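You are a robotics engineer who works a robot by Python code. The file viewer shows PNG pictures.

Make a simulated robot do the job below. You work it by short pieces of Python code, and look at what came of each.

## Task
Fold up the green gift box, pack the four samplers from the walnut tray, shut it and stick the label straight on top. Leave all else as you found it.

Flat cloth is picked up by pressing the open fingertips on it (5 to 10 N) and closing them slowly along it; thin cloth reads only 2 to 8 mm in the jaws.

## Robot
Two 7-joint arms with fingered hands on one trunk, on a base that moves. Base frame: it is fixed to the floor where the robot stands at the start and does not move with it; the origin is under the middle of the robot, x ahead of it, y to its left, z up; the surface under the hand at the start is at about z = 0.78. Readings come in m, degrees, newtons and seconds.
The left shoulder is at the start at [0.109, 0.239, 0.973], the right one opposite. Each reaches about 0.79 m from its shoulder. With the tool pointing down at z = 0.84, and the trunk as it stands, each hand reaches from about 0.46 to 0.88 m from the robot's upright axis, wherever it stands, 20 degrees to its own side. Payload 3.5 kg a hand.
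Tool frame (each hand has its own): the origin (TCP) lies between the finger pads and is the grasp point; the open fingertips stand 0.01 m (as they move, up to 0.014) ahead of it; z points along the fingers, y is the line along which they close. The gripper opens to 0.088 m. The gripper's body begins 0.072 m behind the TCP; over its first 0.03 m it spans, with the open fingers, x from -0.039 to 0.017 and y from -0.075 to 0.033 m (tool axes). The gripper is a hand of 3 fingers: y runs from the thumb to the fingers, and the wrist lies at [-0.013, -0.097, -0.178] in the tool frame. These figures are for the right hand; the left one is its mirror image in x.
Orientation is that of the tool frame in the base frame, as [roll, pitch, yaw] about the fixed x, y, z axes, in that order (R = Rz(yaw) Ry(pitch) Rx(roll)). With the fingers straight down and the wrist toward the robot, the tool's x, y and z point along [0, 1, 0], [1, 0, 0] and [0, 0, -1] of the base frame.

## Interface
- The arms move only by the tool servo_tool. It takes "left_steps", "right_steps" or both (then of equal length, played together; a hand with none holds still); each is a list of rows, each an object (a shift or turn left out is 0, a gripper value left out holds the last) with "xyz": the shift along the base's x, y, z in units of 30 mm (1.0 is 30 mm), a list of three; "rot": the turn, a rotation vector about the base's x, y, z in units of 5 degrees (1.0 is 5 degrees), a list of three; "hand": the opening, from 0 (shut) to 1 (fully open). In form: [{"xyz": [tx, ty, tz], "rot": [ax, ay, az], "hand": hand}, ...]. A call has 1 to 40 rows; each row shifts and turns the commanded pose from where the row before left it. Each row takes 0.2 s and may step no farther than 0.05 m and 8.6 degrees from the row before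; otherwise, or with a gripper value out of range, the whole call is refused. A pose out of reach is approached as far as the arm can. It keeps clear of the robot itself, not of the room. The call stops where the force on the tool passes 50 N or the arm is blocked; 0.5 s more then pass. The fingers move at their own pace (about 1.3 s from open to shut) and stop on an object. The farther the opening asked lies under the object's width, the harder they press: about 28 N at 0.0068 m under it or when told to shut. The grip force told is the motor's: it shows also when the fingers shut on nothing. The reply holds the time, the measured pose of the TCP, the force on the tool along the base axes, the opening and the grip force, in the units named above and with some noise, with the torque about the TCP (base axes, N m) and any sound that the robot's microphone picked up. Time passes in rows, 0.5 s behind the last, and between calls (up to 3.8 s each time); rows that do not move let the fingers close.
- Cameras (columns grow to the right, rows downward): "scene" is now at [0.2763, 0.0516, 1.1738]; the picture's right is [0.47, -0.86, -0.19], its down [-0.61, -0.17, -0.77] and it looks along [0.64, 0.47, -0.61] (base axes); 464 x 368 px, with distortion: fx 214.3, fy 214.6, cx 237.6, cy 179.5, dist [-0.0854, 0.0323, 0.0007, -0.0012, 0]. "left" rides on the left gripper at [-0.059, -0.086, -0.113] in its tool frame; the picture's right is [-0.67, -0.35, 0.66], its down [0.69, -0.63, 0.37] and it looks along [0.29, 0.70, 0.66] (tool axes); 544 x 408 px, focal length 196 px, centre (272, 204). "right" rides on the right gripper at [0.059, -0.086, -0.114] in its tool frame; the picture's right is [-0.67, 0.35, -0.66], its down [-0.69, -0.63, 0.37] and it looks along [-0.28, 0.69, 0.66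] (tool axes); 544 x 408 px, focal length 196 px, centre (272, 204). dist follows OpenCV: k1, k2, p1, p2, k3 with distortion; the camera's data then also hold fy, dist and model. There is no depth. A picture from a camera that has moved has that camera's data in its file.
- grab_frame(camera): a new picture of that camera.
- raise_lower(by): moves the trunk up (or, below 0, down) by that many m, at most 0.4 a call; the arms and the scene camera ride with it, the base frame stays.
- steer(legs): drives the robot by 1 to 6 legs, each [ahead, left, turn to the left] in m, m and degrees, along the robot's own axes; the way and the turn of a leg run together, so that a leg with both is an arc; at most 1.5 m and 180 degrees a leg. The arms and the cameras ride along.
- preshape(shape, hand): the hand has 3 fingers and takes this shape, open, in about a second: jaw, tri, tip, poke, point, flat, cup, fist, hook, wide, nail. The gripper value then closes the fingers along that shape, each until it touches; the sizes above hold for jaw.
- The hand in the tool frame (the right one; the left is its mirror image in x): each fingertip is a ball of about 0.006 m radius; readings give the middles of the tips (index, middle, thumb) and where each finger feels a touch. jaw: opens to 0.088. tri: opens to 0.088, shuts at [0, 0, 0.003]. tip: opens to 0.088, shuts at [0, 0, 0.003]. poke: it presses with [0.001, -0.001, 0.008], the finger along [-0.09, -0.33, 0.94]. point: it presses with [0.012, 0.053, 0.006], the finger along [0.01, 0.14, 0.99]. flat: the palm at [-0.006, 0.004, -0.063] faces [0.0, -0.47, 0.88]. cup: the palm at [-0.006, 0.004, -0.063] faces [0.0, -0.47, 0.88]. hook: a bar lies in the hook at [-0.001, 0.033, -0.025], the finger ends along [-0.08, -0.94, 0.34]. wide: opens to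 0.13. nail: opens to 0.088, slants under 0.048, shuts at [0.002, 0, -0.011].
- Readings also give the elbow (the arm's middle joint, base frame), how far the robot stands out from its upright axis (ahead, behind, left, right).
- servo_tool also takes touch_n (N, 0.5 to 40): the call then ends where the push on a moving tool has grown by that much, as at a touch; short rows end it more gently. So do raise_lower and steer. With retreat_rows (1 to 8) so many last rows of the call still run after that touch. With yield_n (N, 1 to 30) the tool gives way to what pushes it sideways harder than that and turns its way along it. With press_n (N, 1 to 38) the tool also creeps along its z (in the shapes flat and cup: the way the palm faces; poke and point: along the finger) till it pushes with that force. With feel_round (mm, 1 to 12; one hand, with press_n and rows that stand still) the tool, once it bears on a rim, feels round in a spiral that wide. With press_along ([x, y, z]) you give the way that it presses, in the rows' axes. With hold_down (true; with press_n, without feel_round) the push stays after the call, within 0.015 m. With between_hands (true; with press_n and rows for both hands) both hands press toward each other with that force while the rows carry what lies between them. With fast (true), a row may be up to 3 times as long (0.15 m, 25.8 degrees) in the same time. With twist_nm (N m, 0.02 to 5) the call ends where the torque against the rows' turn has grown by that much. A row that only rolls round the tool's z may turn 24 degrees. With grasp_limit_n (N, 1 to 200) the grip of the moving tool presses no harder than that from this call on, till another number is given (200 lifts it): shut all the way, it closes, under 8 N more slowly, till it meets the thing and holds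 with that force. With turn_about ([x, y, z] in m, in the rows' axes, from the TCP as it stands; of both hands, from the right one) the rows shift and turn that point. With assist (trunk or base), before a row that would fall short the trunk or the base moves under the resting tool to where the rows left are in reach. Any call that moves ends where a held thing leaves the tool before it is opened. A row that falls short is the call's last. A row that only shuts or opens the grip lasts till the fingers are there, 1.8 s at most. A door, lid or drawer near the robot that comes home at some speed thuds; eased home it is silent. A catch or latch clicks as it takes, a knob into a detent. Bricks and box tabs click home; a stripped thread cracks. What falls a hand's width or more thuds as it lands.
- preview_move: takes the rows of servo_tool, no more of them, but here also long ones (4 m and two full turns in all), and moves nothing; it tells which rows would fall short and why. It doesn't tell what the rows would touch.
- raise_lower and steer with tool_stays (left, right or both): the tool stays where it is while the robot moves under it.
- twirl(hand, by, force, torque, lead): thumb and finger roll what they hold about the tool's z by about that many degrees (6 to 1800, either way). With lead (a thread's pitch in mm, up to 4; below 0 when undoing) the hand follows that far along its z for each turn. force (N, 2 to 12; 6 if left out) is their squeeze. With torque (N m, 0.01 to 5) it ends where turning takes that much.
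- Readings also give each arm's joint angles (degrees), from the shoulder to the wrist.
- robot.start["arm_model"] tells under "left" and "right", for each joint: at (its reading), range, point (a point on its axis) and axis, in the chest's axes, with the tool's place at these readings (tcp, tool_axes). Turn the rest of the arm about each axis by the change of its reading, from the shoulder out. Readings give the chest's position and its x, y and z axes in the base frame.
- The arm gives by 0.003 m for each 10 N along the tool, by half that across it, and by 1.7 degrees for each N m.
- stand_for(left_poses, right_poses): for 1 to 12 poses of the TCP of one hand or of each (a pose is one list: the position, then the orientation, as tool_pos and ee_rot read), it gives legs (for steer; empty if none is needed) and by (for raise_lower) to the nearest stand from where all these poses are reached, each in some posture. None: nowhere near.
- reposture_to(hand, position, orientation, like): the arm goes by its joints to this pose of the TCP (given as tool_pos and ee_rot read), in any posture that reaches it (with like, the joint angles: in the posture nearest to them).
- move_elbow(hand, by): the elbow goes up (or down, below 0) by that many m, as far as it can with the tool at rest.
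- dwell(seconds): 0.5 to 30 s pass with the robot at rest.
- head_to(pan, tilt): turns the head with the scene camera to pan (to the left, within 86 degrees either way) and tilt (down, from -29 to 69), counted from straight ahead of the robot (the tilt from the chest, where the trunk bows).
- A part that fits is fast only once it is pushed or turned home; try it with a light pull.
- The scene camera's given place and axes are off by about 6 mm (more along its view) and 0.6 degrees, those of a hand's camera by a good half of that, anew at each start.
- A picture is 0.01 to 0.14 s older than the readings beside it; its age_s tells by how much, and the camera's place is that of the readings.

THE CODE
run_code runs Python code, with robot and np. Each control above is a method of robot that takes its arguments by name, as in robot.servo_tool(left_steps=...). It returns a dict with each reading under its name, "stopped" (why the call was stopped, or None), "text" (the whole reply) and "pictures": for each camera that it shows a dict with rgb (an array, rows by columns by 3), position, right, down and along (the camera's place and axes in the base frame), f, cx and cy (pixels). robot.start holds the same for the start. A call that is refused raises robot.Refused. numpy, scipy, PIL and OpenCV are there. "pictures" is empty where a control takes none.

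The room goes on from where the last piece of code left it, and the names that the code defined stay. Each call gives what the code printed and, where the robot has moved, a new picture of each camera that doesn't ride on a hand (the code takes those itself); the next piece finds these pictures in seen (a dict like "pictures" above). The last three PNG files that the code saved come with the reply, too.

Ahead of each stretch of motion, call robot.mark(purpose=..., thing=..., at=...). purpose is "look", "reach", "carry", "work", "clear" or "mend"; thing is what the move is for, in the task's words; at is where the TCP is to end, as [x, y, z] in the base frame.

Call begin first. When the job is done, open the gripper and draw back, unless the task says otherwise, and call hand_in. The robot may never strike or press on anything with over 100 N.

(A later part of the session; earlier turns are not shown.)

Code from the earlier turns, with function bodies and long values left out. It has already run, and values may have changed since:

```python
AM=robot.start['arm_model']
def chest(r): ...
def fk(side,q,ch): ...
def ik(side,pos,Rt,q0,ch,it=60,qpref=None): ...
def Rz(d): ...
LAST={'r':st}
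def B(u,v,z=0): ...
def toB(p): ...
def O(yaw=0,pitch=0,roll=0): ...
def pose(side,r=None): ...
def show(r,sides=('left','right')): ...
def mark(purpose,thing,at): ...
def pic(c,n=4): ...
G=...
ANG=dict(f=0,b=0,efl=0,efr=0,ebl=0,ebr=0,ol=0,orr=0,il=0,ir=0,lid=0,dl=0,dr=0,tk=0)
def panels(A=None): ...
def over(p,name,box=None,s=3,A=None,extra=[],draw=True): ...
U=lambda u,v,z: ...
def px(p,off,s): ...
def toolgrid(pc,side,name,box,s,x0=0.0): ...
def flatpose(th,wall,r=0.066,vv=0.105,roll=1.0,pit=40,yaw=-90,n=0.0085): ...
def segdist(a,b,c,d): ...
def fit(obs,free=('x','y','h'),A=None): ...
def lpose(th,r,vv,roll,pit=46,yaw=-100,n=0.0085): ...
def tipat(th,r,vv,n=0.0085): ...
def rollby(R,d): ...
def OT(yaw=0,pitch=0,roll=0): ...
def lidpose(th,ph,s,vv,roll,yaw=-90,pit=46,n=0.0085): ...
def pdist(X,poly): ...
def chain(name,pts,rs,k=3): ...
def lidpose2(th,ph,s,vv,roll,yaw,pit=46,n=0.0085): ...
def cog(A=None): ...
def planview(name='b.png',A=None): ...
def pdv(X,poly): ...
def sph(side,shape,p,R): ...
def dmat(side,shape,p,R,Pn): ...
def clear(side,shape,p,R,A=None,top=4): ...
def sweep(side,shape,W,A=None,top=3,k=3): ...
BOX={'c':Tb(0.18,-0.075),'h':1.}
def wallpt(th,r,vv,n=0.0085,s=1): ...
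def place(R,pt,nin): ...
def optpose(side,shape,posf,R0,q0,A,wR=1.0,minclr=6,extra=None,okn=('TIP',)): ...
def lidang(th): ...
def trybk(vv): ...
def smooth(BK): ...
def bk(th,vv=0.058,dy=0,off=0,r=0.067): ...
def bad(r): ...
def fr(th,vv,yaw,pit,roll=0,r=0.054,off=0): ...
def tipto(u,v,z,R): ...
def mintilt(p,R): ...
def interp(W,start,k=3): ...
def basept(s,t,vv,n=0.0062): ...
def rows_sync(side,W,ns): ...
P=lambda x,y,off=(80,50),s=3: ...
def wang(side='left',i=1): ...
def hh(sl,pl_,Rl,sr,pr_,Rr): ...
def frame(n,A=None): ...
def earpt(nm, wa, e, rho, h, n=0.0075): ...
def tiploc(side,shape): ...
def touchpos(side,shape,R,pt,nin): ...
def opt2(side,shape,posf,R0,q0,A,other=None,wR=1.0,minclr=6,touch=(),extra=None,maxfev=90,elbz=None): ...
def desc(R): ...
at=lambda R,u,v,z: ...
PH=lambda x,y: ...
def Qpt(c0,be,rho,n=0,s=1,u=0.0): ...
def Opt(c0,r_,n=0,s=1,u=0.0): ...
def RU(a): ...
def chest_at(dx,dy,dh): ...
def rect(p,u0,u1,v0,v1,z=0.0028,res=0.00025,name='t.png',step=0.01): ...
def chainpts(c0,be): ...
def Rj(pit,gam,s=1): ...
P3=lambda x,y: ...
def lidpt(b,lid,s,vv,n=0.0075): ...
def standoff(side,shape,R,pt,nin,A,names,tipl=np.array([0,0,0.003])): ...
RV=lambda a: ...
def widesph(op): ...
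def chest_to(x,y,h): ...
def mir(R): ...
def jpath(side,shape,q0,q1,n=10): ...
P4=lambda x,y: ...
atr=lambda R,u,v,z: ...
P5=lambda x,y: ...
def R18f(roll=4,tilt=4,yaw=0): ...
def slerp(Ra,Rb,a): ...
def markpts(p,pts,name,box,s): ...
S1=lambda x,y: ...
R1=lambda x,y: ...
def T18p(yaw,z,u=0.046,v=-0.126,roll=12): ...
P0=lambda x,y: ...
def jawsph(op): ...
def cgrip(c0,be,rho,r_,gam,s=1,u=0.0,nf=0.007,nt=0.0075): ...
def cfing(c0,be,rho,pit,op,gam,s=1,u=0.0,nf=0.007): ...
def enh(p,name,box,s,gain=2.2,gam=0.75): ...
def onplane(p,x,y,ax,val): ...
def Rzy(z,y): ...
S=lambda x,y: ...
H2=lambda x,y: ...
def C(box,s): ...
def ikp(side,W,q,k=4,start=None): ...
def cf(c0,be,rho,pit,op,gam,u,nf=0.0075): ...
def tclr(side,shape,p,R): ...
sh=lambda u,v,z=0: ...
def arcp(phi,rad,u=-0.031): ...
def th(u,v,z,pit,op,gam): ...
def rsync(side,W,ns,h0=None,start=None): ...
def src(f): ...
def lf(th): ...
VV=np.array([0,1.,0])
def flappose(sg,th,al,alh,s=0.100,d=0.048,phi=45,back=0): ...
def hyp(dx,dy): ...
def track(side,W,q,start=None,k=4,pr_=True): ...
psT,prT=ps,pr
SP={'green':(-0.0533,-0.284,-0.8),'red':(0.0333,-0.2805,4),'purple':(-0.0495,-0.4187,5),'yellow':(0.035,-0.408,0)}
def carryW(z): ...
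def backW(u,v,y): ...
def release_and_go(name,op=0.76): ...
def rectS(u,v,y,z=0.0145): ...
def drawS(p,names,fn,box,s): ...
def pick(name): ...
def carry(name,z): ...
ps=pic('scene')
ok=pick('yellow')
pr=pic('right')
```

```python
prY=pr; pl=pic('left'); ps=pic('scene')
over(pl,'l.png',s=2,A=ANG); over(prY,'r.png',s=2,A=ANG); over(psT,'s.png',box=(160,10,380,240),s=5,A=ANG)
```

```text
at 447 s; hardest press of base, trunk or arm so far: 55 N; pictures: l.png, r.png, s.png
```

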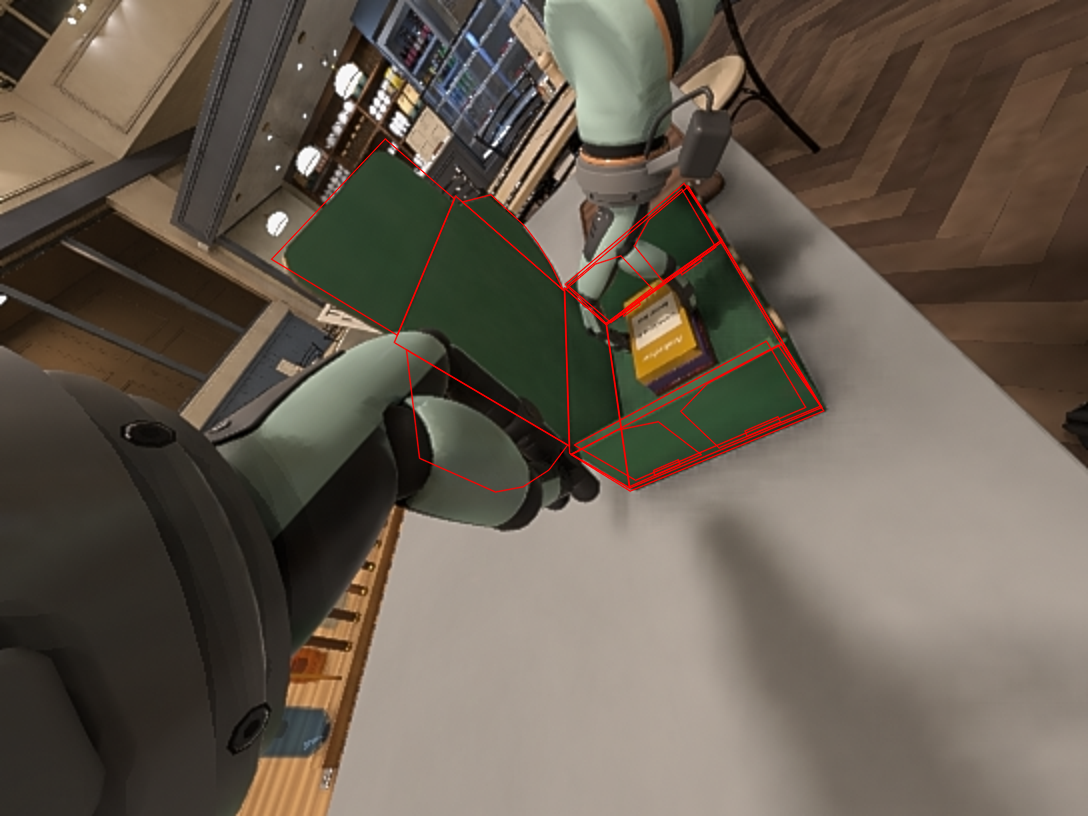

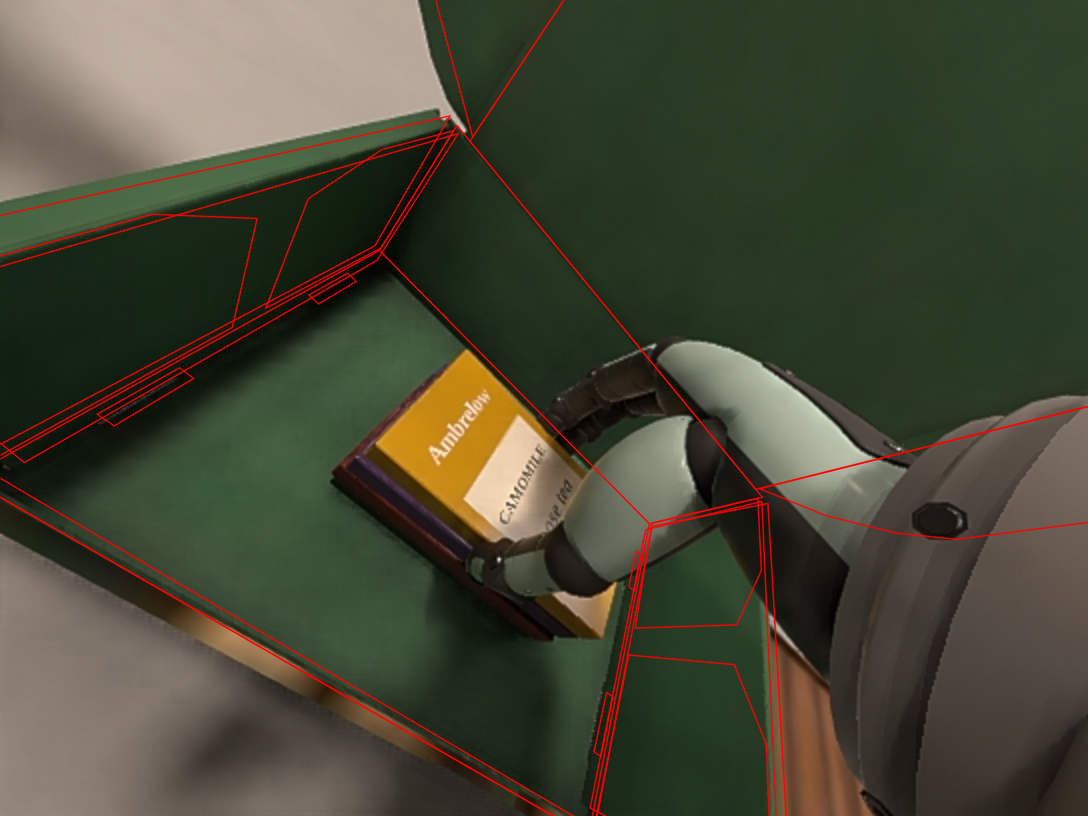

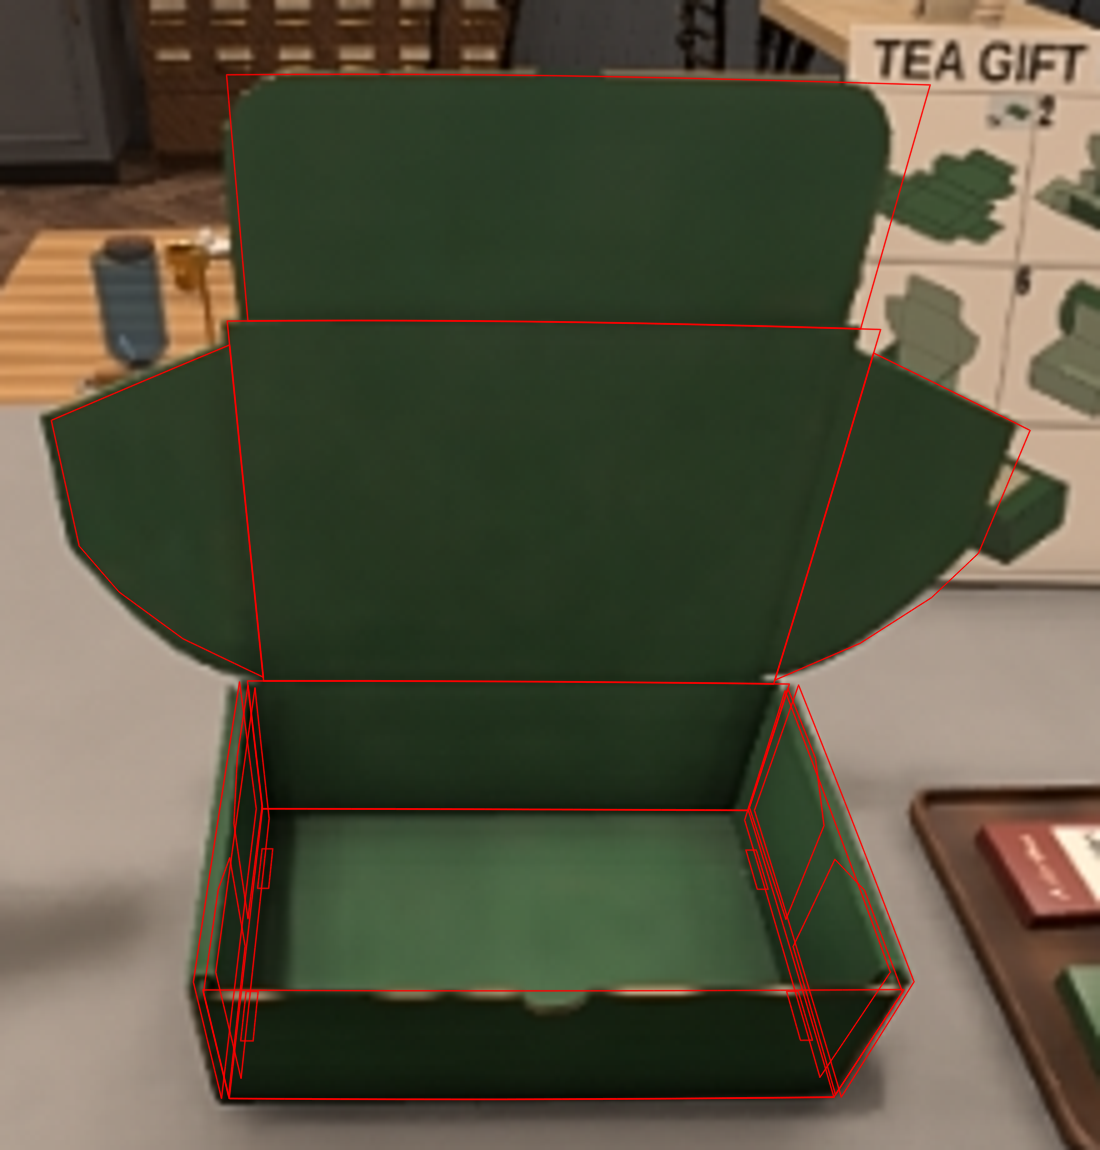

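```python
cc=C((160,10,380,240),5)
for k,a in {'flapL':(41,416),'flapR':(1016,427),'lidTL':(226,322),'lidTR':(857,345),'hingeL':(250,676),'hingeR':(760,676),'tuckTop':(560,73),'creaseR':(826,450),'creaseR2':(775,640),'tkL':(238,300),'tkR':(850,305)}.items(): print(k,onplane(psT,*cc(*a),0,0.080))
for k,a in {'FL':(219,1103),'FR':(832,1098)}.items(): print(k,onplane(psT,*cc(*a),2,0.0))
c2=lambda x,y:((x+.5)/2-.5,(y+.5)/2-.5)
for k,a in {'hingeL':(467,132),'crL':(553,0)}.items(): print('r',k,onplane(prY,*c2(*a),0,0.079))
for k,a in {'wallLB':(437,111),'wallLin':(445,128),'wallLout2':(0,201),'wallLin2':(0,252)}.items(): print('r',k,onplane(prY,*c2(*a),2,0.081))
for k,a in {'floorBL':(385,260),'floorFL':(5,467),'floorR1':(625,585),'floorR2':(582,810)}.items(): print('r',k,onplane(prY,*c2(*a),2,0.002))
for k,a in {'FL':(101,310),'BL':(372,198),'topB':(429,84),'topF':(66,138)}.items(): print('rT',k,onplane(prT,*c2(*a),2,0.0),onplane(prT,*c2(*a),1,-0.118))
enh(psT,'s.png',(160,10,380,240),5,gain=2.6,gam=0.8)
```

```text
flapL [ 80.  179.6 199.6]
flapR [  80.  -170.   199.1]
lidTL [ 80.  110.3 231.7]
lidTR [  80.  -102.5  226.6]
hingeL [ 80.  116.2  81.9]
hingeR [  80.  -104.2   83.4]
tuckTop [ 80.    7.1 303.1]
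creaseR [  80.  -102.7  188.2]
creaseR2 [  80.  -105.8  102.6]
tkL [ 80.  105.6 238.8]
tkR [ 80.  -96.1 239.7]
FL [-78.9 121.9   0. ]
FR [ -77.3 -118.7    0. ]
r hingeL [ 79.  112.8  81.6]
r crL [ 79.  112.2 131. ]
r wallLB [ 72.2 123.2  81. ]
r wallLin [ 68.7 116.6  81. ]
r wallLout2 [-52.1 122.8  81. ]
r wallLin2 [-57.9 115.7  81. ]
r floorBL [ 76.7 112.4   2. ]
r floorFL [-72.6 115.8   2. ]
r floorR1 [  27.4 -109.4    2. ]
r floorR2 [ -71.9 -112.7    2. ]
rT FL [ -74.6 -119.3    0. ] [ -73.7 -118.    -2.6]
rT BL [  77.9 -118.8    0. ] [  79.7 -118.    -1.6]
rT topB [236.2 -51.4   0. ] [  80.  -118.    77.9]
rT topF [-30.7 -55.8   0. ] [ -74.1 -118.    74.7]
at 447 s; hardest press of base, trunk or arm so far: 55 N; pictures: s.png
```

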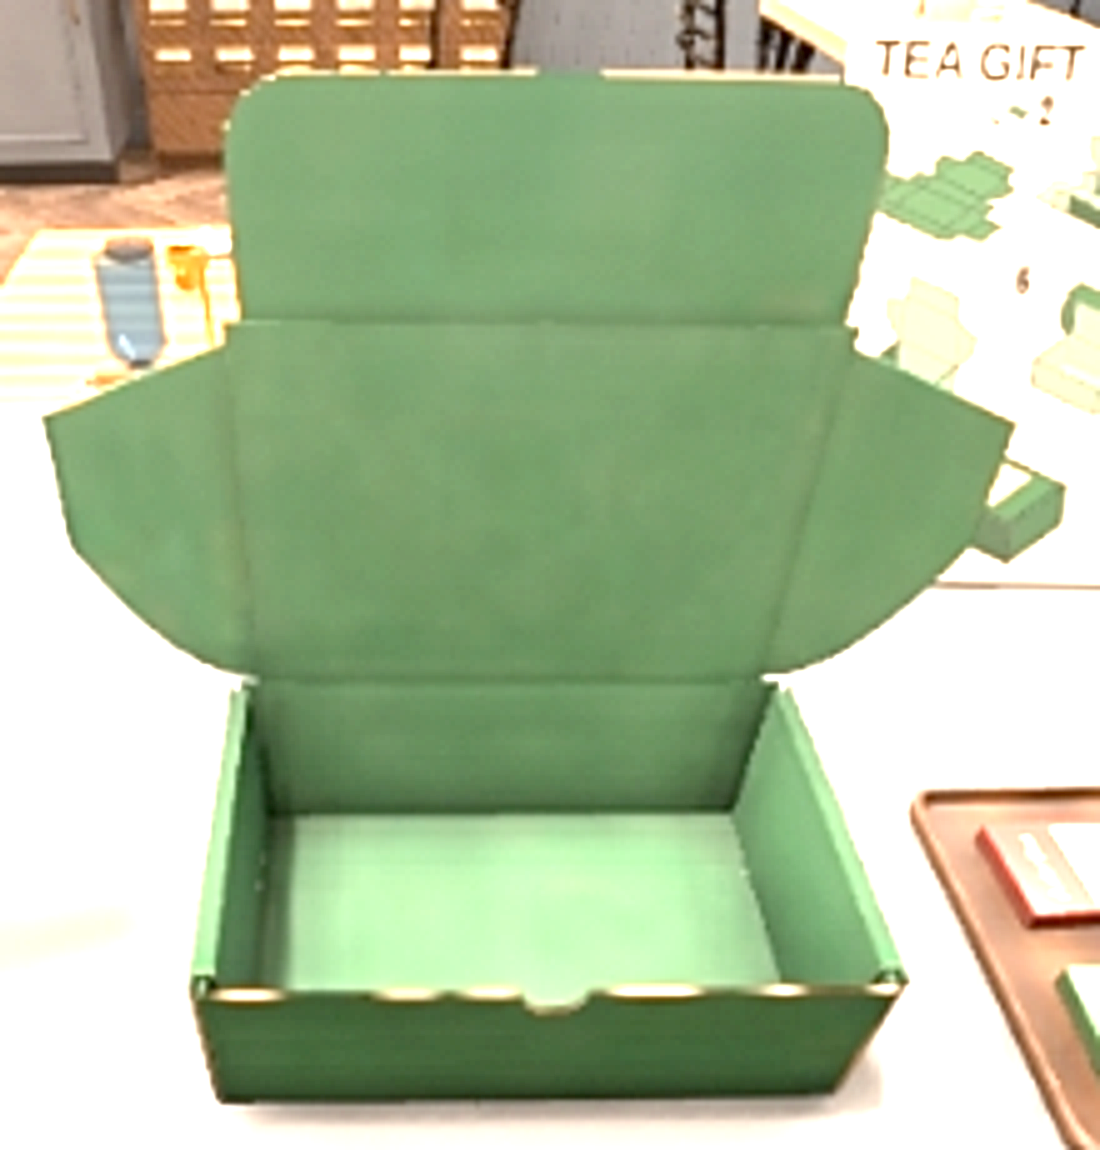

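```python
BOX['c']=B(0,0.003,0); G['lb']=0.108; G['tb']=0.101; ANG['f']=86
r=LAST['r']; ch_=chest(r); print(toB(ch_[0]))
def flappose(sg,th,al,alh,s=0.100,d=0.048,phi=45,back=0):
    H,S,N=lf(th); a=np.radians(al); ah=np.radians(alh); f=np.radians(phi)
    P=H+s*S+sg*0.108*VV+d*(sg*np.cos(a)*VV+np.sin(a)*N)
    dh=sg*np.cos(ah)*VV+np.sin(ah)*N; m=np.cos(ah)*N-sg*np.sin(ah)*VV
    z=-(np.cos(f)*dh+np.sin(f)*S)
    return B(*(P-back*z)),Rzy(z,m)
rng=np.random.default_rng(0)
def scan(side,p,R,n=40,ch=None):
    ch=ch or ch_; S=[]
    for i in range(n):
        q0=np.array([rng.uniform(20,150),rng.uniform(0,130),rng.uniform(-120,40),rng.uniform(40,130),rng.uniform(20,160),rng.uniform(-140,-30),rng.uniform(-100,100)])
        q,e=ik(side,p,R,q0,ch,it=80)
        if e<1e-3: S.append((toB(fk(side,q,ch)[2][3]),q))
    S.sort(key=lambda x:x[0][2]); last=-9
    for el,q in S:
        if el[2]-last>0.03: print('      ',np.round(q).astype(int),np.round(el*1000)); last=el[2]
for side,sg in (('left',1),('right',-1)):
    for phi in (40,58,75):
        for alh in (30,):
            p,R=flappose(sg,0,0,alh,phi=phi); print(side,'start phi',phi,alh); scan(side,p,R,30)
```

```text
[-0.4765  0.0457  0.195 ]
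left start phi 40 30
       [  90   27    9   64  161 -162  -44] [-127.  326.  124.]
       [  92   45  -21   64  159 -124  -77] [-139.  392.  160.]
       [106  59 -60  65 -66 102  15] [-157.  428.  233.]
       [ 138   58 -125   65  -18   95   -9] [-176.  394.  342.]
left start phi 58 30
       [ 127   52  -96   52 -162 -114  -96] [-149.  372.  305.]
       [ 144   43 -144   51  -19  113   -9] [-163.  322.  361.]
left start phi 75 30
right start phi 40 30
right start phi 58 30
       [ 134   57 -120   48  -48  124  -11] [-166. -304.  327.]
right start phi 75 30
at 447 s; hardest press of base, trunk or arm so far: 55 N; pictures: none, as the robot has not moved
```

```python
def flap2(sg,th,al,alh,s=0.102,d=0.047,phi=50,back=0):
    p,R=flappose(sg,th,al,alh,s,d,phi,back); return p,R@Rz(180)
def chs(du,dv): return (chest(LAST['r'])[0]+U(du,dv,0),chest(LAST['r'])[1])
def Aof(th,al,tk): return dict(ANG,lid=th+90-ANG['b'],dl=al,dr=al,tk=tk)
P=panels(Aof(45,92,63)); print({k:np.round(np.array([toB(x) for x in P[k]])*1000) for k in ('lid','tk','dl')})
for du,dv in ((0,0),(-0.08,-0.045)):
    ch_=chs(du,dv); print('=====',du,dv)
    for side,sg in (('left',1),('right',-1)):
        W=[flap2(sg,0,0,15,back=0.05),flap2(sg,0,0,15),flap2(sg,0,45,42),flap2(sg,0,92,66),flap2(sg,25,92,66),flap2(sg,50,92,66),flap2(sg,50,92,66,back=0.06)]
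        track(side,W,np.array(r[side+'_joint angles']),k=8)
for th in (0,25,50):
    a=flap2(1,th,92,66); b=flap2(-1,th,92,66)
    print(th,hh(0.02,*a,0.02,*b),clear('left',0.02,*a,Aof(th,92,63),top=12))
ch_=chest(LAST['r'])
```

```text
{'lid': array([[  81., -108.,   79.],
       [ -26., -108.,  186.],
       [ -26.,  108.,  186.],
       [  81.,  108.,   79.]]), 'tk': array([[ -26., -101.,  186.],
       [ -94., -101.,  164.],
       [ -94.,  101.,  164.],
       [ -26.,  101.,  186.]]), 'dl': array([[ 79., 108.,  81.],
       [ 42., 107.,  72.],
       [ 10., 106.,  72.],
       [-13., 106.,  79.],
       [-50., 106., 115.],
       [-21., 108., 180.]])}
===== 0 0
   l [ 70. 186. 219.] [103  77 -52 108  98 -75 111] e0.000 elbB [-219.  498.  253.] wrB [-56. 281. 347.]
   l [ 78. 155. 181.] [101  71 -54 109  89 -73 117] e0.000 elbB [-199.  483.  236.] wrB [-48. 250. 309.]
   l [ 45. 141. 181.] [ 114   66  -66  120   90 -107  170] e0.000 elbB [-177.  446.  274.] wrB [-110.  169.  309.]
   l [ 31. 106. 181.] [ 168   27 -145  116  115  -52  170] e0.167 elbB [-240.  220.  448.] wrB [-112.   94.  224.]
   l [ -8. 106. 152.] [ 168   33 -133  133   91  -97  170] e0.270 elbB [-243.  246.  454.] wrB [-199.   93.  215.]
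   l [-30. 106. 109.] [ 168  -21 -145  141   94 -107  170] e0.514 elbB [-305.   19.  326.] wrB [-287.  128.   61.]
   l [-88. 122. 111.] [ 168  -21 -141  142   97 -106  170] e0.513 elbB [-307.   18.  326.] wrB [-306.  125.   59.]
   r [  70. -186.  219.] [ 78  77 -19 104 104 -87  99] e0.000 elbB [-240. -436.  191.] wrB [ -56. -281.  347.]
   r [  78. -155.  181.] [ 76  72 -22 107  96 -84 102] e0.000 elbB [-227. -425.  169.] wrB [ -48. -250.  309.]
   r [  45. -141.  181.] [  89   74  -37  123   90 -110  155] e0.000 elbB [-215. -415.  206.] wrB [-110. -169.  309.]
   r [  31. -106.  181.] [ 168   54 -140  122   99  -73  170] e0.101 elbB [-251. -269.  447.] wrB [-112.  -83.  279.]
   r [  -8. -106.  152.] [ 130   69  -98  142   90 -140  170] e0.239 elbB [-194. -356.  320.] wrB [-193.  -85.  223.]
   r [ -30. -106.  109.] [ 168  -21 -145  142   95 -113  170] e0.523 elbB [-305.   70.  326.] wrB [-291.  -44.   63.]
   r [ -88. -122.  111.] [ 168  -21 -145  142   96 -108  170] e0.513 elbB [-305.   70.  326.] wrB [-291.  -44.   63.]
===== -0.08 -0.045
   l [ 70. 186. 219.] [104  71 -54  86 102 -70  90] e0.000 elbB [-278.  434.  247.] wrB [-56. 281. 347.]
   l [ 78. 155. 181.] [102  67 -56  88  95 -66  95] e0.000 elbB [-264.  422.  231.] wrB [-48. 250. 309.]
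   l [ 45. 141. 181.] [110  67 -66 104  83 -91 149] e0.000 elbB [-259.  409.  259.] wrB [-110.  169.  309.]
   l [ 31. 106. 181.] [ 168   33 -145   99  108  -56  170] e0.041 elbB [-320.  208.  453.] wrB [-125.   59.  302.]
   l [ -8. 106. 152.] [  71   25  -31  120   33 -141  170] e0.000 elbB [-254.  283.   19.] wrB [-200.   68.  203.]
   l [-30. 106. 109.] [  54   27  -42  120  -19 -108  170] e0.000 elbB [-321.  313.  -44.] wrB [-227.   68.   74.]
   l [-88. 122. 111.] [  48   28  -43  132  -20 -114  168] e0.000 elbB [-352.  327.  -61.] wrB [-284.   84.   76.]
   r [  70. -186.  219.] [ 90  59 -25  86  94 -90  94] e0.000 elbB [-250. -411.  180.] wrB [ -56. -281.  347.]
   r [  78. -155.  181.] [ 87  55 -28  87  87 -86  95] e0.000 elbB [-243. -397.  159.] wrB [ -48. -250.  309.]
   r [  45. -141.  181.] [  93   56  -39  104   80 -111  146] e0.000 elbB [-238. -391.  180.] wrB [-110. -169.  309.]
   r [  31. -106.  181.] [  85    6   -5   98   46 -162  156] e0.000 elbB [-229. -175.   65.] wrB [-122.  -68.  309.]
   r [  -8. -106.  152.] [  70   23  -30  120   31 -141  168] e0.000 elbB [-255. -277.   14.] wrB [-200.  -68.  203.]
   r [ -30. -106.  109.] [  54   27  -42  120  -19 -109  170] e0.000 elbB [-319. -313.  -44.] wrB [-227.  -68.   74.]
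   r [ -88. -122.  111.] [  48   28  -43  132  -20 -114  168] e0.000 elbB [-350. -327.  -62.] wrB [-284.  -84.   77.]
0 cam~cam:22 idxTIP-dl:-2 thbTIP-dl:-0 thb0-dl:1 idx0-dl:2 midTIP-dl:2 thb1-dl:3 mid0-dl:6 idx1-dl:9 mid1-dl:14 thb2-dl:18 idx2-dl:22 thbroot-tk:25
25 cam~cam:22 idxTIP-dl:-2 thbTIP-dl:-0 thb0-dl:1 idx0-dl:2 midTIP-dl:2 thb1-dl:3 mid0-dl:6 idx1-dl:9 mid1-dl:14 thb2-dl:18 idx2-dl:22 thbroot-tk:25
50 cam~cam:22 idxTIP-dl:-2 thbTIP-dl:-0 thb0-dl:1 idx0-dl:2 midTIP-dl:2 thb1-dl:3 mid0-dl:6 idx1-dl:9 mid1-dl:14 midTIP-il:15 midTIP-ol:16 mid0-ol:16
at 447 s; hardest press of base, trunk or arm so far: 55 N; pictures: none, as the robot has not moved
```

```python
RG=np.array(AM['left']['range'])
def marg(q): return np.minimum(q-RG[:,0],RG[:,1]-q).min()
def family(side,p,R,ch,seeds):
    # walk the null space from any solution found
    for q0 in seeds:
        q,e=ik(side,p,R,np.array(q0,float),ch,it=60)
        if e<1e-3: break
    else: return []
    out=[q]
    for sg in (1,-1):
        qq=q.copy(); nprev=None
        for i in range(22):
            pp,Rr,P,A=fk(side,qq,ch); J=np.vstack([np.cross(A,pp-P).T,A.T]); n=np.linalg.svd(J)[2][-1]
            if nprev is None: n=n*sg*np.sign(n[2])
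            elif n@nprev<0: n=-n
            nprev=n; q1=qq+n*12
            if marg(q1)<2: break
            qq,e=ik(side,p,R,q1,ch,it=8)
            if e>1e-3: break
            out.append(qq)
    return out
SEED=[[90,50,-30,100,80,-100,130],[60,20,-20,100,30,-120,150],[110,70,-70,110,90,-80,150],[40,20,-10,90,0,-100,120],[90,45,-20,65,150,-120,-60],[60,40,-10,100,90,-100,0]]
def best(side,p,R,ch):
    F=[q for q in family(side,p,R,ch,SEED) if q[5]<0]
    if not F: return 'none'
    q=max(F,key=marg); return 'm%d %s ez%d'%(marg(q),np.round(q).astype(int).tolist(),toB(fk('left',q,ch)[2][3])[2]*1000)
c0=chest(LAST['r'])
import time; t0=time.time()
for dz in (0,0.2):
  for du in (-0.08,-0.14):
    ch=(c0[0]+U(du,-0.045,dz),c0[1]); print('== dz',dz,'du',du)
    for phi in (30,55):
        for alh in (55,66):
            print(phi,alh,'|',best('left',*flap2(1,0,92,alh,phi=phi),ch),'|',best('left',*flap2(1,48,92,alh,phi=phi),ch))
print(time.time()-t0)
```

```text
== dz 0 du -0.08
30 55 | m30 [72, 12, -7, 113, 32, -123, 137] ez11 | m22 [31, 0, -13, 116, -66, -31, 144] ez-113
30 66 | m28 [74, 5, -8, 110, 18, -128, 142] ez12 | m13 [32, -9, -13, 113, -80, -38, 157] ez-106
55 55 | m18 [86, -5, 9, 98, 25, -146, 120] ez64 | m20 [39, 0, -19, 124, -33, -69, 116] ez-101
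55 66 | m15 [88, -8, 9, 94, 15, -147, 128] ez71 | m23 [45, 5, -25, 121, -32, -89, 139] ez-89
== dz 0 du -0.14
30 55 | m36 [77, 14, -5, 99, 26, -109, 130] ez34 | m21 [41, 0, -8, 104, -71, -28, 151] ez-97
30 66 | m31 [79, 8, -6, 95, 15, -115, 138] ez38 | m9 [42, -10, -5, 101, -84, -35, 163] ez-90
55 55 | m30 [91, 8, 1, 82, 33, -134, 125] ez96 | m32 [50, 10, -19, 112, -28, -73, 128] ez-74
55 66 | m26 [93, 4, 2, 77, 24, -137, 133] ez104 | m27 [52, 5, -19, 108, -33, -81, 139] ez-71
== dz 0.2 du -0.08
30 55 | m34 [47, 17, -21, 108, 7, -87, 138] ez126 | none
30 66 | m29 [48, 7, -18, 105, -5, -93, 142] ez119 | none
55 55 | m35 [60, 15, -19, 101, 31, -120, 136] ez165 | m16 [22, -5, -15, 98, -84, -39, 156] ez81
55 66 | m28 [61, 8, -17, 97, 22, -127, 144] ez163 | m7 [23, -11, -15, 95, -85, -48, 164] ez87
== dz 0.2 du -0.14
30 55 | m36 [55, 14, -16, 94, 4, -77, 131] ez145 | none
30 66 | m28 [57, 9, -17, 90, -4, -86, 144] ez148 | none
55 55 | m39 [69, 17, -20, 85, 29, -108, 132] ez200 | m13 [32, -8, -7, 86, -90, -34, 158] ez92
55 66 | m30 [70, 11, -18, 80, 22, -115, 142] ez201 | none
2.642500638961792
at 447 s; hardest press of base, trunk or arm so far: 55 N; pictures: none, as the robot has not moved
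```

```python
ch_=chest(LAST['r']); r=LAST['r']
def tuckpose(th,tau,lead,v=-0.01,rr=0.052,back=0):
    H,S,N=lf(th); H=H+[0.0025,0,0]; t=np.radians(th+tau)
    P=H+0.151*S+rr*np.array([-np.sin(t),0,np.cos(t)])+v*VV; R=O(0,th+tau+lead)
    return B(*P)-back*R[:,2],R
p,R=pose('right')
Win=[(p+[0,0,0.001],R,0.7),(p+[0,0,0.002],R,0.74),(B(-0.005,0.0,0.11),O(0,3),0.7),(B(0.0,-0.005,0.29),O(0,15),0.5),(B(0.025,-0.01,0.328),O(0,20),0.5),(B(0.068,-0.01,0.322),O(0,23),0.5)]
sweep('right',0.55,Win+[tuckpose(-2,0,25)],top=2,k=2)
TK=[(-2,0,25),(2,15,18),(3,35,8),(3,55,-1),(3,75,-10),(3,95,-19),(3,115,-27)]
q=track('right',[w[:2] for w in Win],np.array(r['right_joint angles']),pr_=False)
track('right',[tuckpose(*a) for a in TK],q,start=Win[-1][:2])
for a in TK: print(a,clear('right',0.02,*tuckpose(*a),Aof(a[0],0,a[1]),top=9))
```

```text
0 0.5 [  98   47  -59  115   94 -121  125] e0.000 elb [ 0.01 -0.76  0.18] thbTIP-base:38 idxTIP-base:38
0 1.0 [  98   47  -59  115   94 -121  125] e0.000 elb [ 0.01 -0.76  0.18] mid2-lid:38 mid2-b:38
1 0.5 [  98   47  -59  115   94 -122  125] e0.000 elb [ 0.01 -0.76  0.18] mid2-lid:38 mid2-b:38
1 1.0 [  98   47  -59  115   94 -122  125] e0.000 elb [ 0.01 -0.76  0.18] mid2-lid:38 mid2-b:38
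2 0.5 [ 102   48  -59  116   98 -124  126] e0.000 elb [ 0.01 -0.76  0.2 ] mid2-lid:41 thb0-f:42
2 1.0 [ 106   49  -58  116  102 -125  127] e0.000 elb [ 0.01 -0.76  0.22] mid2-lid:44 mid1-lid:45
3 0.5 [ 116   51  -55  113  110 -130  127] e0.000 elb [ 0.   -0.75  0.27] mid1-lid:48 idx1-lid:48
3 1.0 [ 126   51  -53  106  114 -134  124] e0.000 elb [-0.01 -0.74  0.32] mid0-tk:51 mid1-tk:51
4 0.5 [ 126   50  -51  103  111 -134  120] e0.000 elb [-0.01 -0.74  0.32] idxTIP-tk:42 midTIP-tk:42
4 1.0 [ 126   49  -48  100  107 -134  116] e0.000 elb [-0.01 -0.74  0.32] idxTIP-tk:42 midTIP-tk:42
5 0.5 [ 123   47  -46   98  100 -131  111] e0.000 elb [ 0.   -0.73  0.3 ] idxTIP-tk:28 midTIP-tk:28
5 1.0 [ 120   45  -45   95   93 -128  106] e0.000 elb [ 0.01 -0.72  0.29] idxTIP-tk:25 midTIP-tk:25
6 0.5 [ 117   45  -45   96   90 -126  105] e0.000 elb [ 0.01 -0.73  0.28] midTIP-tk:15 idxTIP-tk:15
6 1.0 [ 114   44  -45   96   86 -123  103] e0.000 elb [ 0.01 -0.73  0.26] thbTIP-tk:19 idx1-tk:21
   r [ 88. -10. 282.] [ 115   45  -46   96   86 -122  104] e0.000 elbB [-129. -264.  262.] wrB [-71. -23. 408.]
   r [ 60. -10. 280.] [ 112   48  -48  112   77 -124  113] e0.000 elbB [-133. -284.  251.] wrB [-121.  -23.  370.]
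   r [ 41. -10. 271.] [ 108   50  -51  122   66 -127  119] e0.000 elbB [-134. -295.  234.] wrB [-155.  -23.  325.]
   r [ 28. -10. 257.] [ 104   50  -56  129   51 -129  124] e0.000 elbB [-135. -301.  213.] wrB [-173.  -23.  273.]
   r [ 22. -10. 241.] [ 101   50  -65  132   33 -129  128] e0.000 elbB [-137. -306.  194.] wrB [-179.  -23.  217.]
   r [ 21. -10. 223.] [  99   50  -75  131   15 -129  133] e0.000 elbB [-138. -307.  180.] wrB [-172.  -23.  161.]
   r [ 27. -10. 205.] [  98   49  -85  124   -2 -130  141] e0.000 elbB [-137. -303.  166.] wrB [-149.  -23.  105.]
(-2, 0, 25) thbTIP-tk:-2 idxTIP-tk:1 midTIP-tk:1 idx0-tk:2 mid0-tk:2 idx1-tk:2 mid1-tk:3 thb0-tk:4 idx2-tk:14
(2, 15, 18) thbTIP-tk:-1 idxTIP-tk:1 midTIP-tk:1 idx0-tk:2 mid0-tk:2 thb0-tk:4 idx1-tk:4 mid1-tk:5 thb1-tk:14
(3, 35, 8) thbTIP-tk:-0 idxTIP-tk:1 midTIP-tk:1 idx0-tk:3 mid0-tk:3 thb0-tk:4 idx1-tk:7 mid1-tk:7 thb1-tk:12
(3, 55, -1) thbTIP-tk:0 idxTIP-tk:1 midTIP-tk:1 thb0-tk:3 mid0-tk:3 idx0-tk:3 thb1-tk:9 mid1-tk:9 idx1-tk:9
(3, 75, -10) idxTIP-tk:-0 midTIP-tk:-0 thbTIP-tk:0 thb0-tk:2 mid0-tk:4 idx0-tk:4 thb1-tk:6 mid1-tk:11 idx1-tk:11
(3, 95, -19) midTIP-tk:-1 idxTIP-tk:-1 thbTIP-tk:0 thb0-tk:1 thb1-tk:3 mid0-tk:4 idx0-tk:4 mid1-tk:12 idx1-tk:12
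(3, 115, -27) idxTIP-tk:-1 midTIP-tk:-1 thb0-tk:-0 thbTIP-tk:0 thb1-tk:1 mid0-tk:3 idx0-tk:3 cam-f:10 mid1-tk:13
at 447 s; hardest press of base, trunk or arm so far: 55 N; pictures: none, as the robot has not moved
```

```python
mark('clear','yellow sampler',Win[2][0])
rows=rsync('right',Win[:3],[1,1,2]); r=show(robot.servo_tool(right_steps=rows),('right',))
mark('reach','gift box tuck flap',tuckpose(-2,0,25)[0])
rows=rsync('right',Win[3:],[5,2,2],h0=0.7); r=show(robot.servo_tool(right_steps=rows),('right',))
ps=pic('scene');pr=pic('right');pl=pic('left')
over(pr,'r.png',s=2,A=ANG); over(pl,'l.png',box=(100,0,440,260),s=3,A=ANG)
```

```text
t 448.6 stopped: None
  right box [ -3.1  -0.5 108.6] F [ 0.1  0.1 -0.3] open 0.0636 grip 0.0 q [106.4, 49.3, -58.5, 115.8, 102.2, -124.4, 127.0] elb [0.4882, -0.1064, 1.0013]
  | right joints allow a turn about the tool's z of: [80.0, -140.0]
  | hardest press of base, trunk or arm so far: 55 N
  | stops so far: 2, the hardest at 51 N
t 450.8 stopped: None
  right box [ 68.6  -9.6 323.3] F [-0.5 -0.7 -0.3] open 0.0447 grip 0.1 q [121.6, 46.3, -46.1, 95.2, 94.3, -127.2, 106.1] elb [0.4765, -0.0752, 1.0786]
  | right joints allow a turn about the tool's z of: [80.0, -130.0]
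  | hardest press of base, trunk or arm so far: 55 N
  | stops so far: 2, the hardest at 51 N
at 451 s; hardest press of base, trunk or arm so far: 55 N; pictures: scene, r.png, l.png
```

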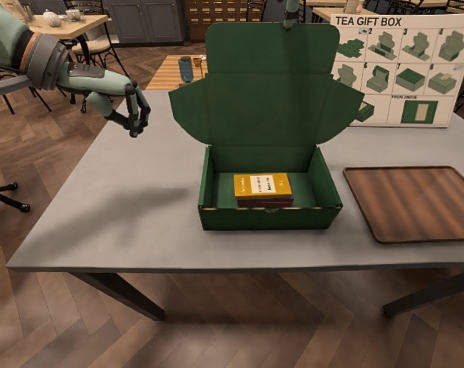

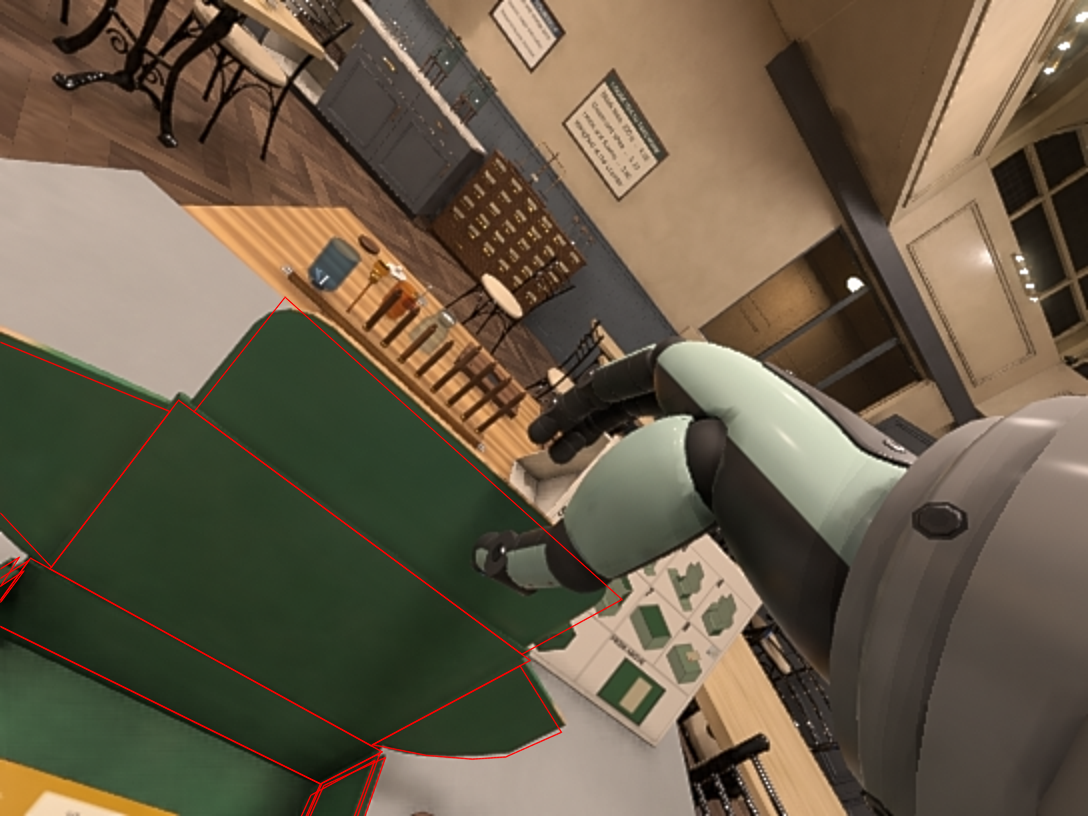

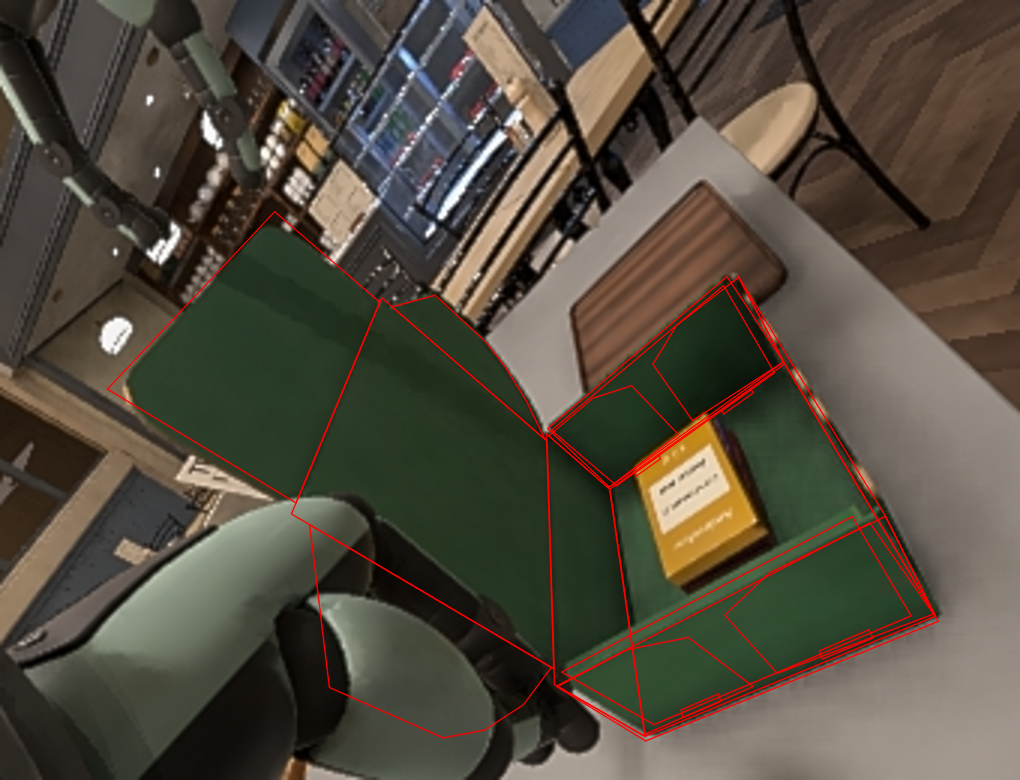

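```python
pg=tuckpose(-2,0,25)
rows=rsync('right',[(pg[0]+U(-0.001,0,0),pg[1],0.3)],[3])+[{'hand':0.0}]
r=show(robot.servo_tool(right_steps=rows,grasp_limit_n=18),('right',))
pl=pic('left'); over(pl,'l.png',box=(100,0,440,260),s=3,A=ANG)
```

```text
t 452.9 stopped: None
  right box [ 84.9 -11.  282.2] F [0.2 0.2 0.7] open 0.0168 grip 0.1 q [115.8, 46.2, -46.6, 97.7, 87.5, -122.4, 104.9] elb [0.4819, -0.0801, 1.0494]
  | right joints allow a turn about the tool's z of: [80.0, -140.0]
  | hardest press of base, trunk or arm so far: 55 N
  | stops so far: 2, the hardest at 51 N
at 453 s; hardest press of base, trunk or arm so far: 55 N; pictures: scene, l.png
```

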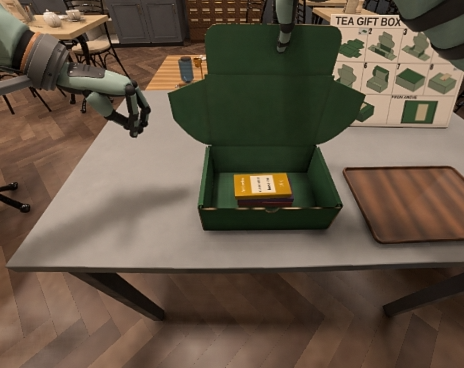

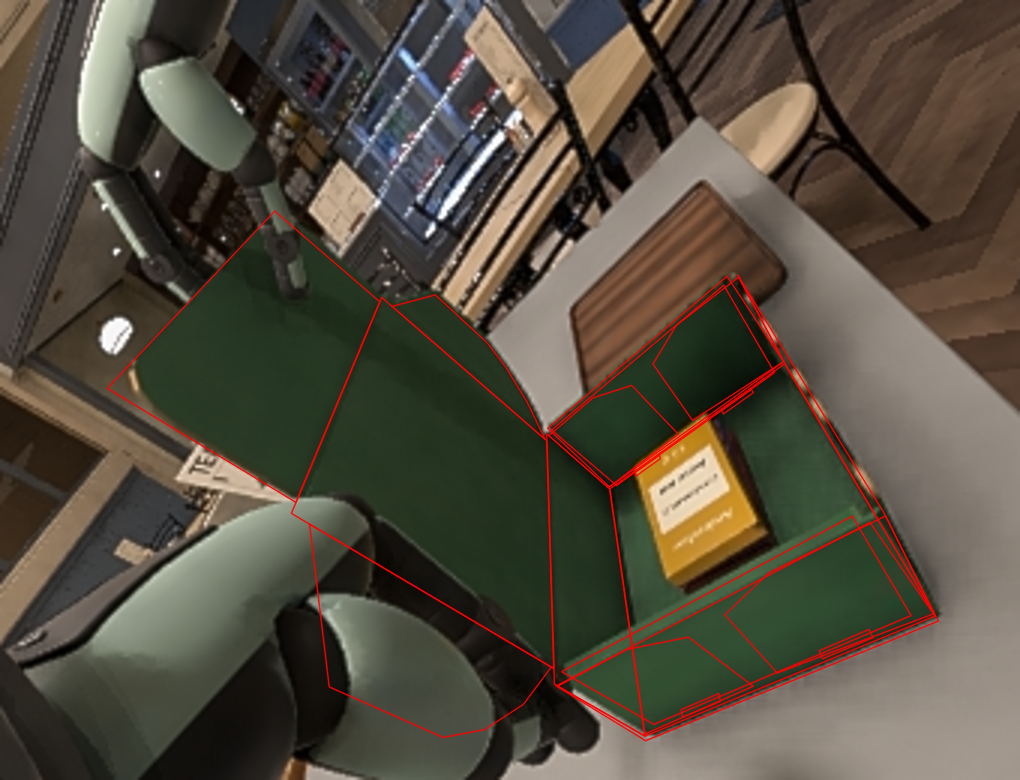

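```python
print(r['right_fingertips'])
r=show(robot.servo_tool(right_steps=[{'hand':0.0}]),('right',)); print(r['right_fingertips'])
pr=pic('right'); over(pr,'r.png',box=(130,100,400,400),s=3,A=ANG)
```

```text
[[0.0048, 0.0155, 0.003], [-0.0094, 0.0089, 0.0038], [0.0, -0.0161, 0.0022]]
t 454.3 stopped: None
  right box [ 85.  -11.2 282.1] F [ 1.   0.3 -0.2] open 0.0052 grip 18.1 q [115.7, 46.3, -46.6, 97.7, 87.5, -122.3, 104.7] elb [0.4819, -0.0801, 1.0494]
  | left_mean force: [-0.11, -0.11, -0.09]
  | right_mean force: [0.36, -0.2, -0.16]
  | right_touch: [[0.0041, 0.0016, -0.0002], [-0.0111, 0.0011, 0.0028], [-0.0001, -0.0016, 0.0014]]
  | right joints allow a turn about the tool's z of: [80.0, -140.0]
  | hardest press of base, trunk or arm so far: 55 N
  | stops so far: 2, the hardest at 51 N
[[0.0035, 0.0052, 0.0006], [-0.0106, 0.004, 0.0045], [0.0005, -0.0063, 0.0004]]
at 454 s; hardest press of base, trunk or arm so far: 55 N; pictures: scene, r.png
```

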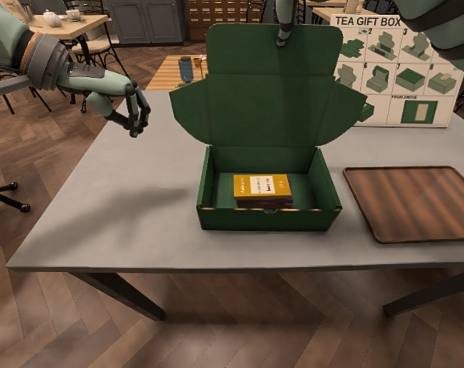

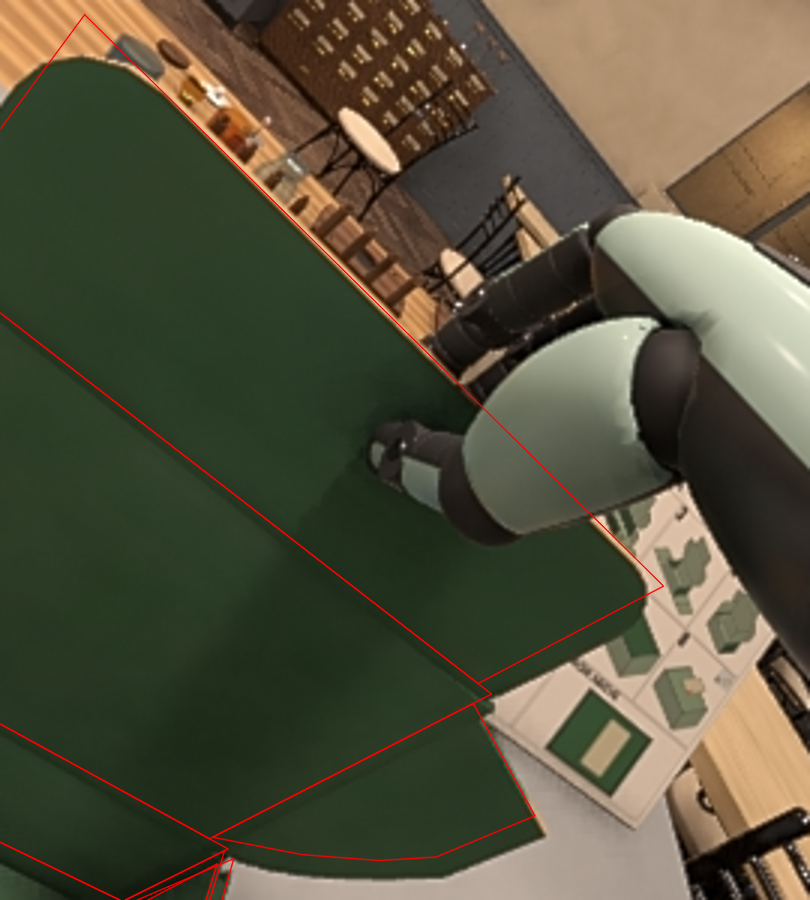

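```python
mark('work','gift box tuck flap',tuckpose(3,112,-28)[0])
rows=rsync('right',[tuckpose(2,15,18),tuckpose(3,35,8),tuckpose(3,55,-1)],[3,3,3])
r=show(robot.servo_tool(right_steps=rows),('right',)); print(r['right_wrist_torque'])
pl=pic('left'); over(pl,'l.png',box=(100,0,440,260),s=3,A=Aof(3,0,55))
```

```text
t 456.6 stopped: None
  right box [ 23.9 -10.3 263.8] F [-3.  -2.6 15.6] open 0.0063 grip 18.2 q [104.4, 50.4, -55.0, 130.2, 51.9, -129.4, 123.9] elb [0.4868, -0.1131, 0.9966]
  | right_touch: [[0.0049, 0.0065, 0.0009], [-0.0043, 0.0044, 0.0046], [0.0009, 0.0029, -0.0002]]
  | right joints allow a turn about the tool's z of: [80.0, -330.0]
  | hardest press of base, trunk or arm so far: 55 N
  | stops so far: 2, the hardest at 51 N
[0.05, -0.02, -0.02]
at 457 s; hardest press of base, trunk or arm so far: 55 N; pictures: scene, l.png
```

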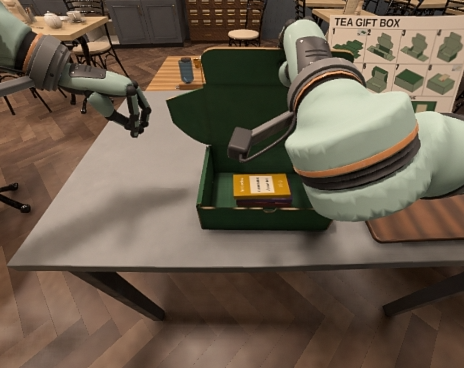

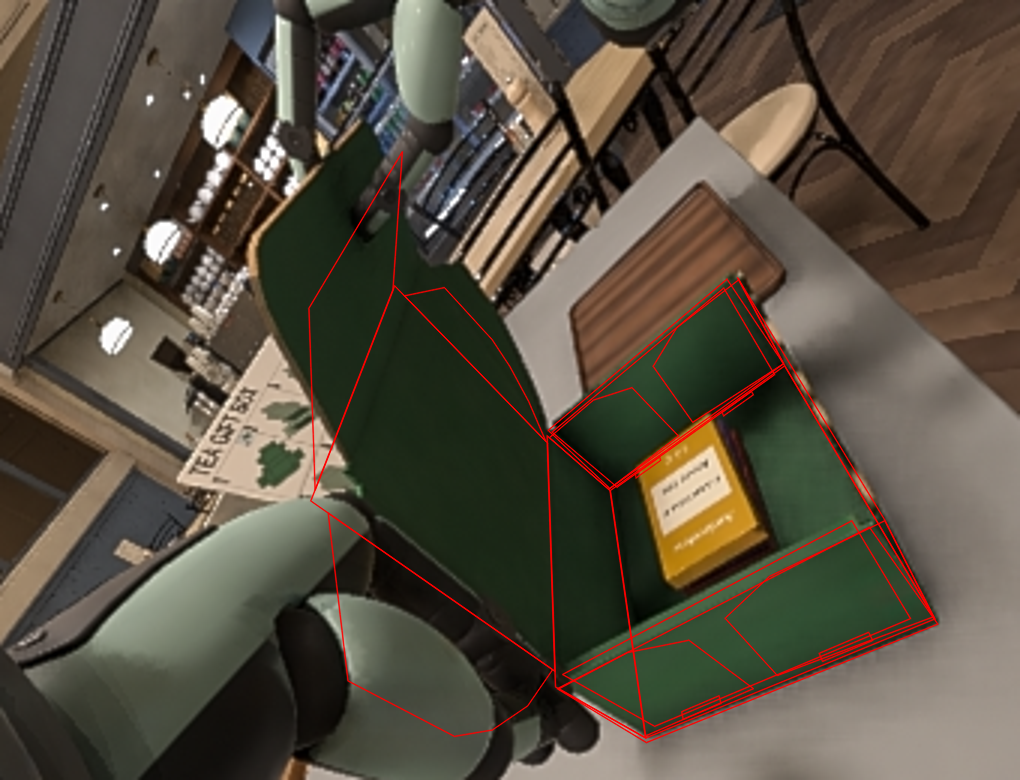

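```python
pr=pic('right'); ps=pic('scene'); print(r['right_fingertips'])
enh(pl,'l.png',(100,0,440,260),3,gain=2.0,gam=0.7); enh(pr,'r.png',(0,0,544,408),2,gain=2.0,gam=0.7); enh(ps,'s.png',(150,20,380,240),4,gain=2,gam=0.75)
```

```text
[[0.0051, 0.0109, 0.0027], [-0.0051, 0.0081, 0.0063], [0.0014, 0.0013, -0.0017]]
at 457 s; hardest press of base, trunk or arm so far: 55 N; pictures: l.png, r.png, s.png
```

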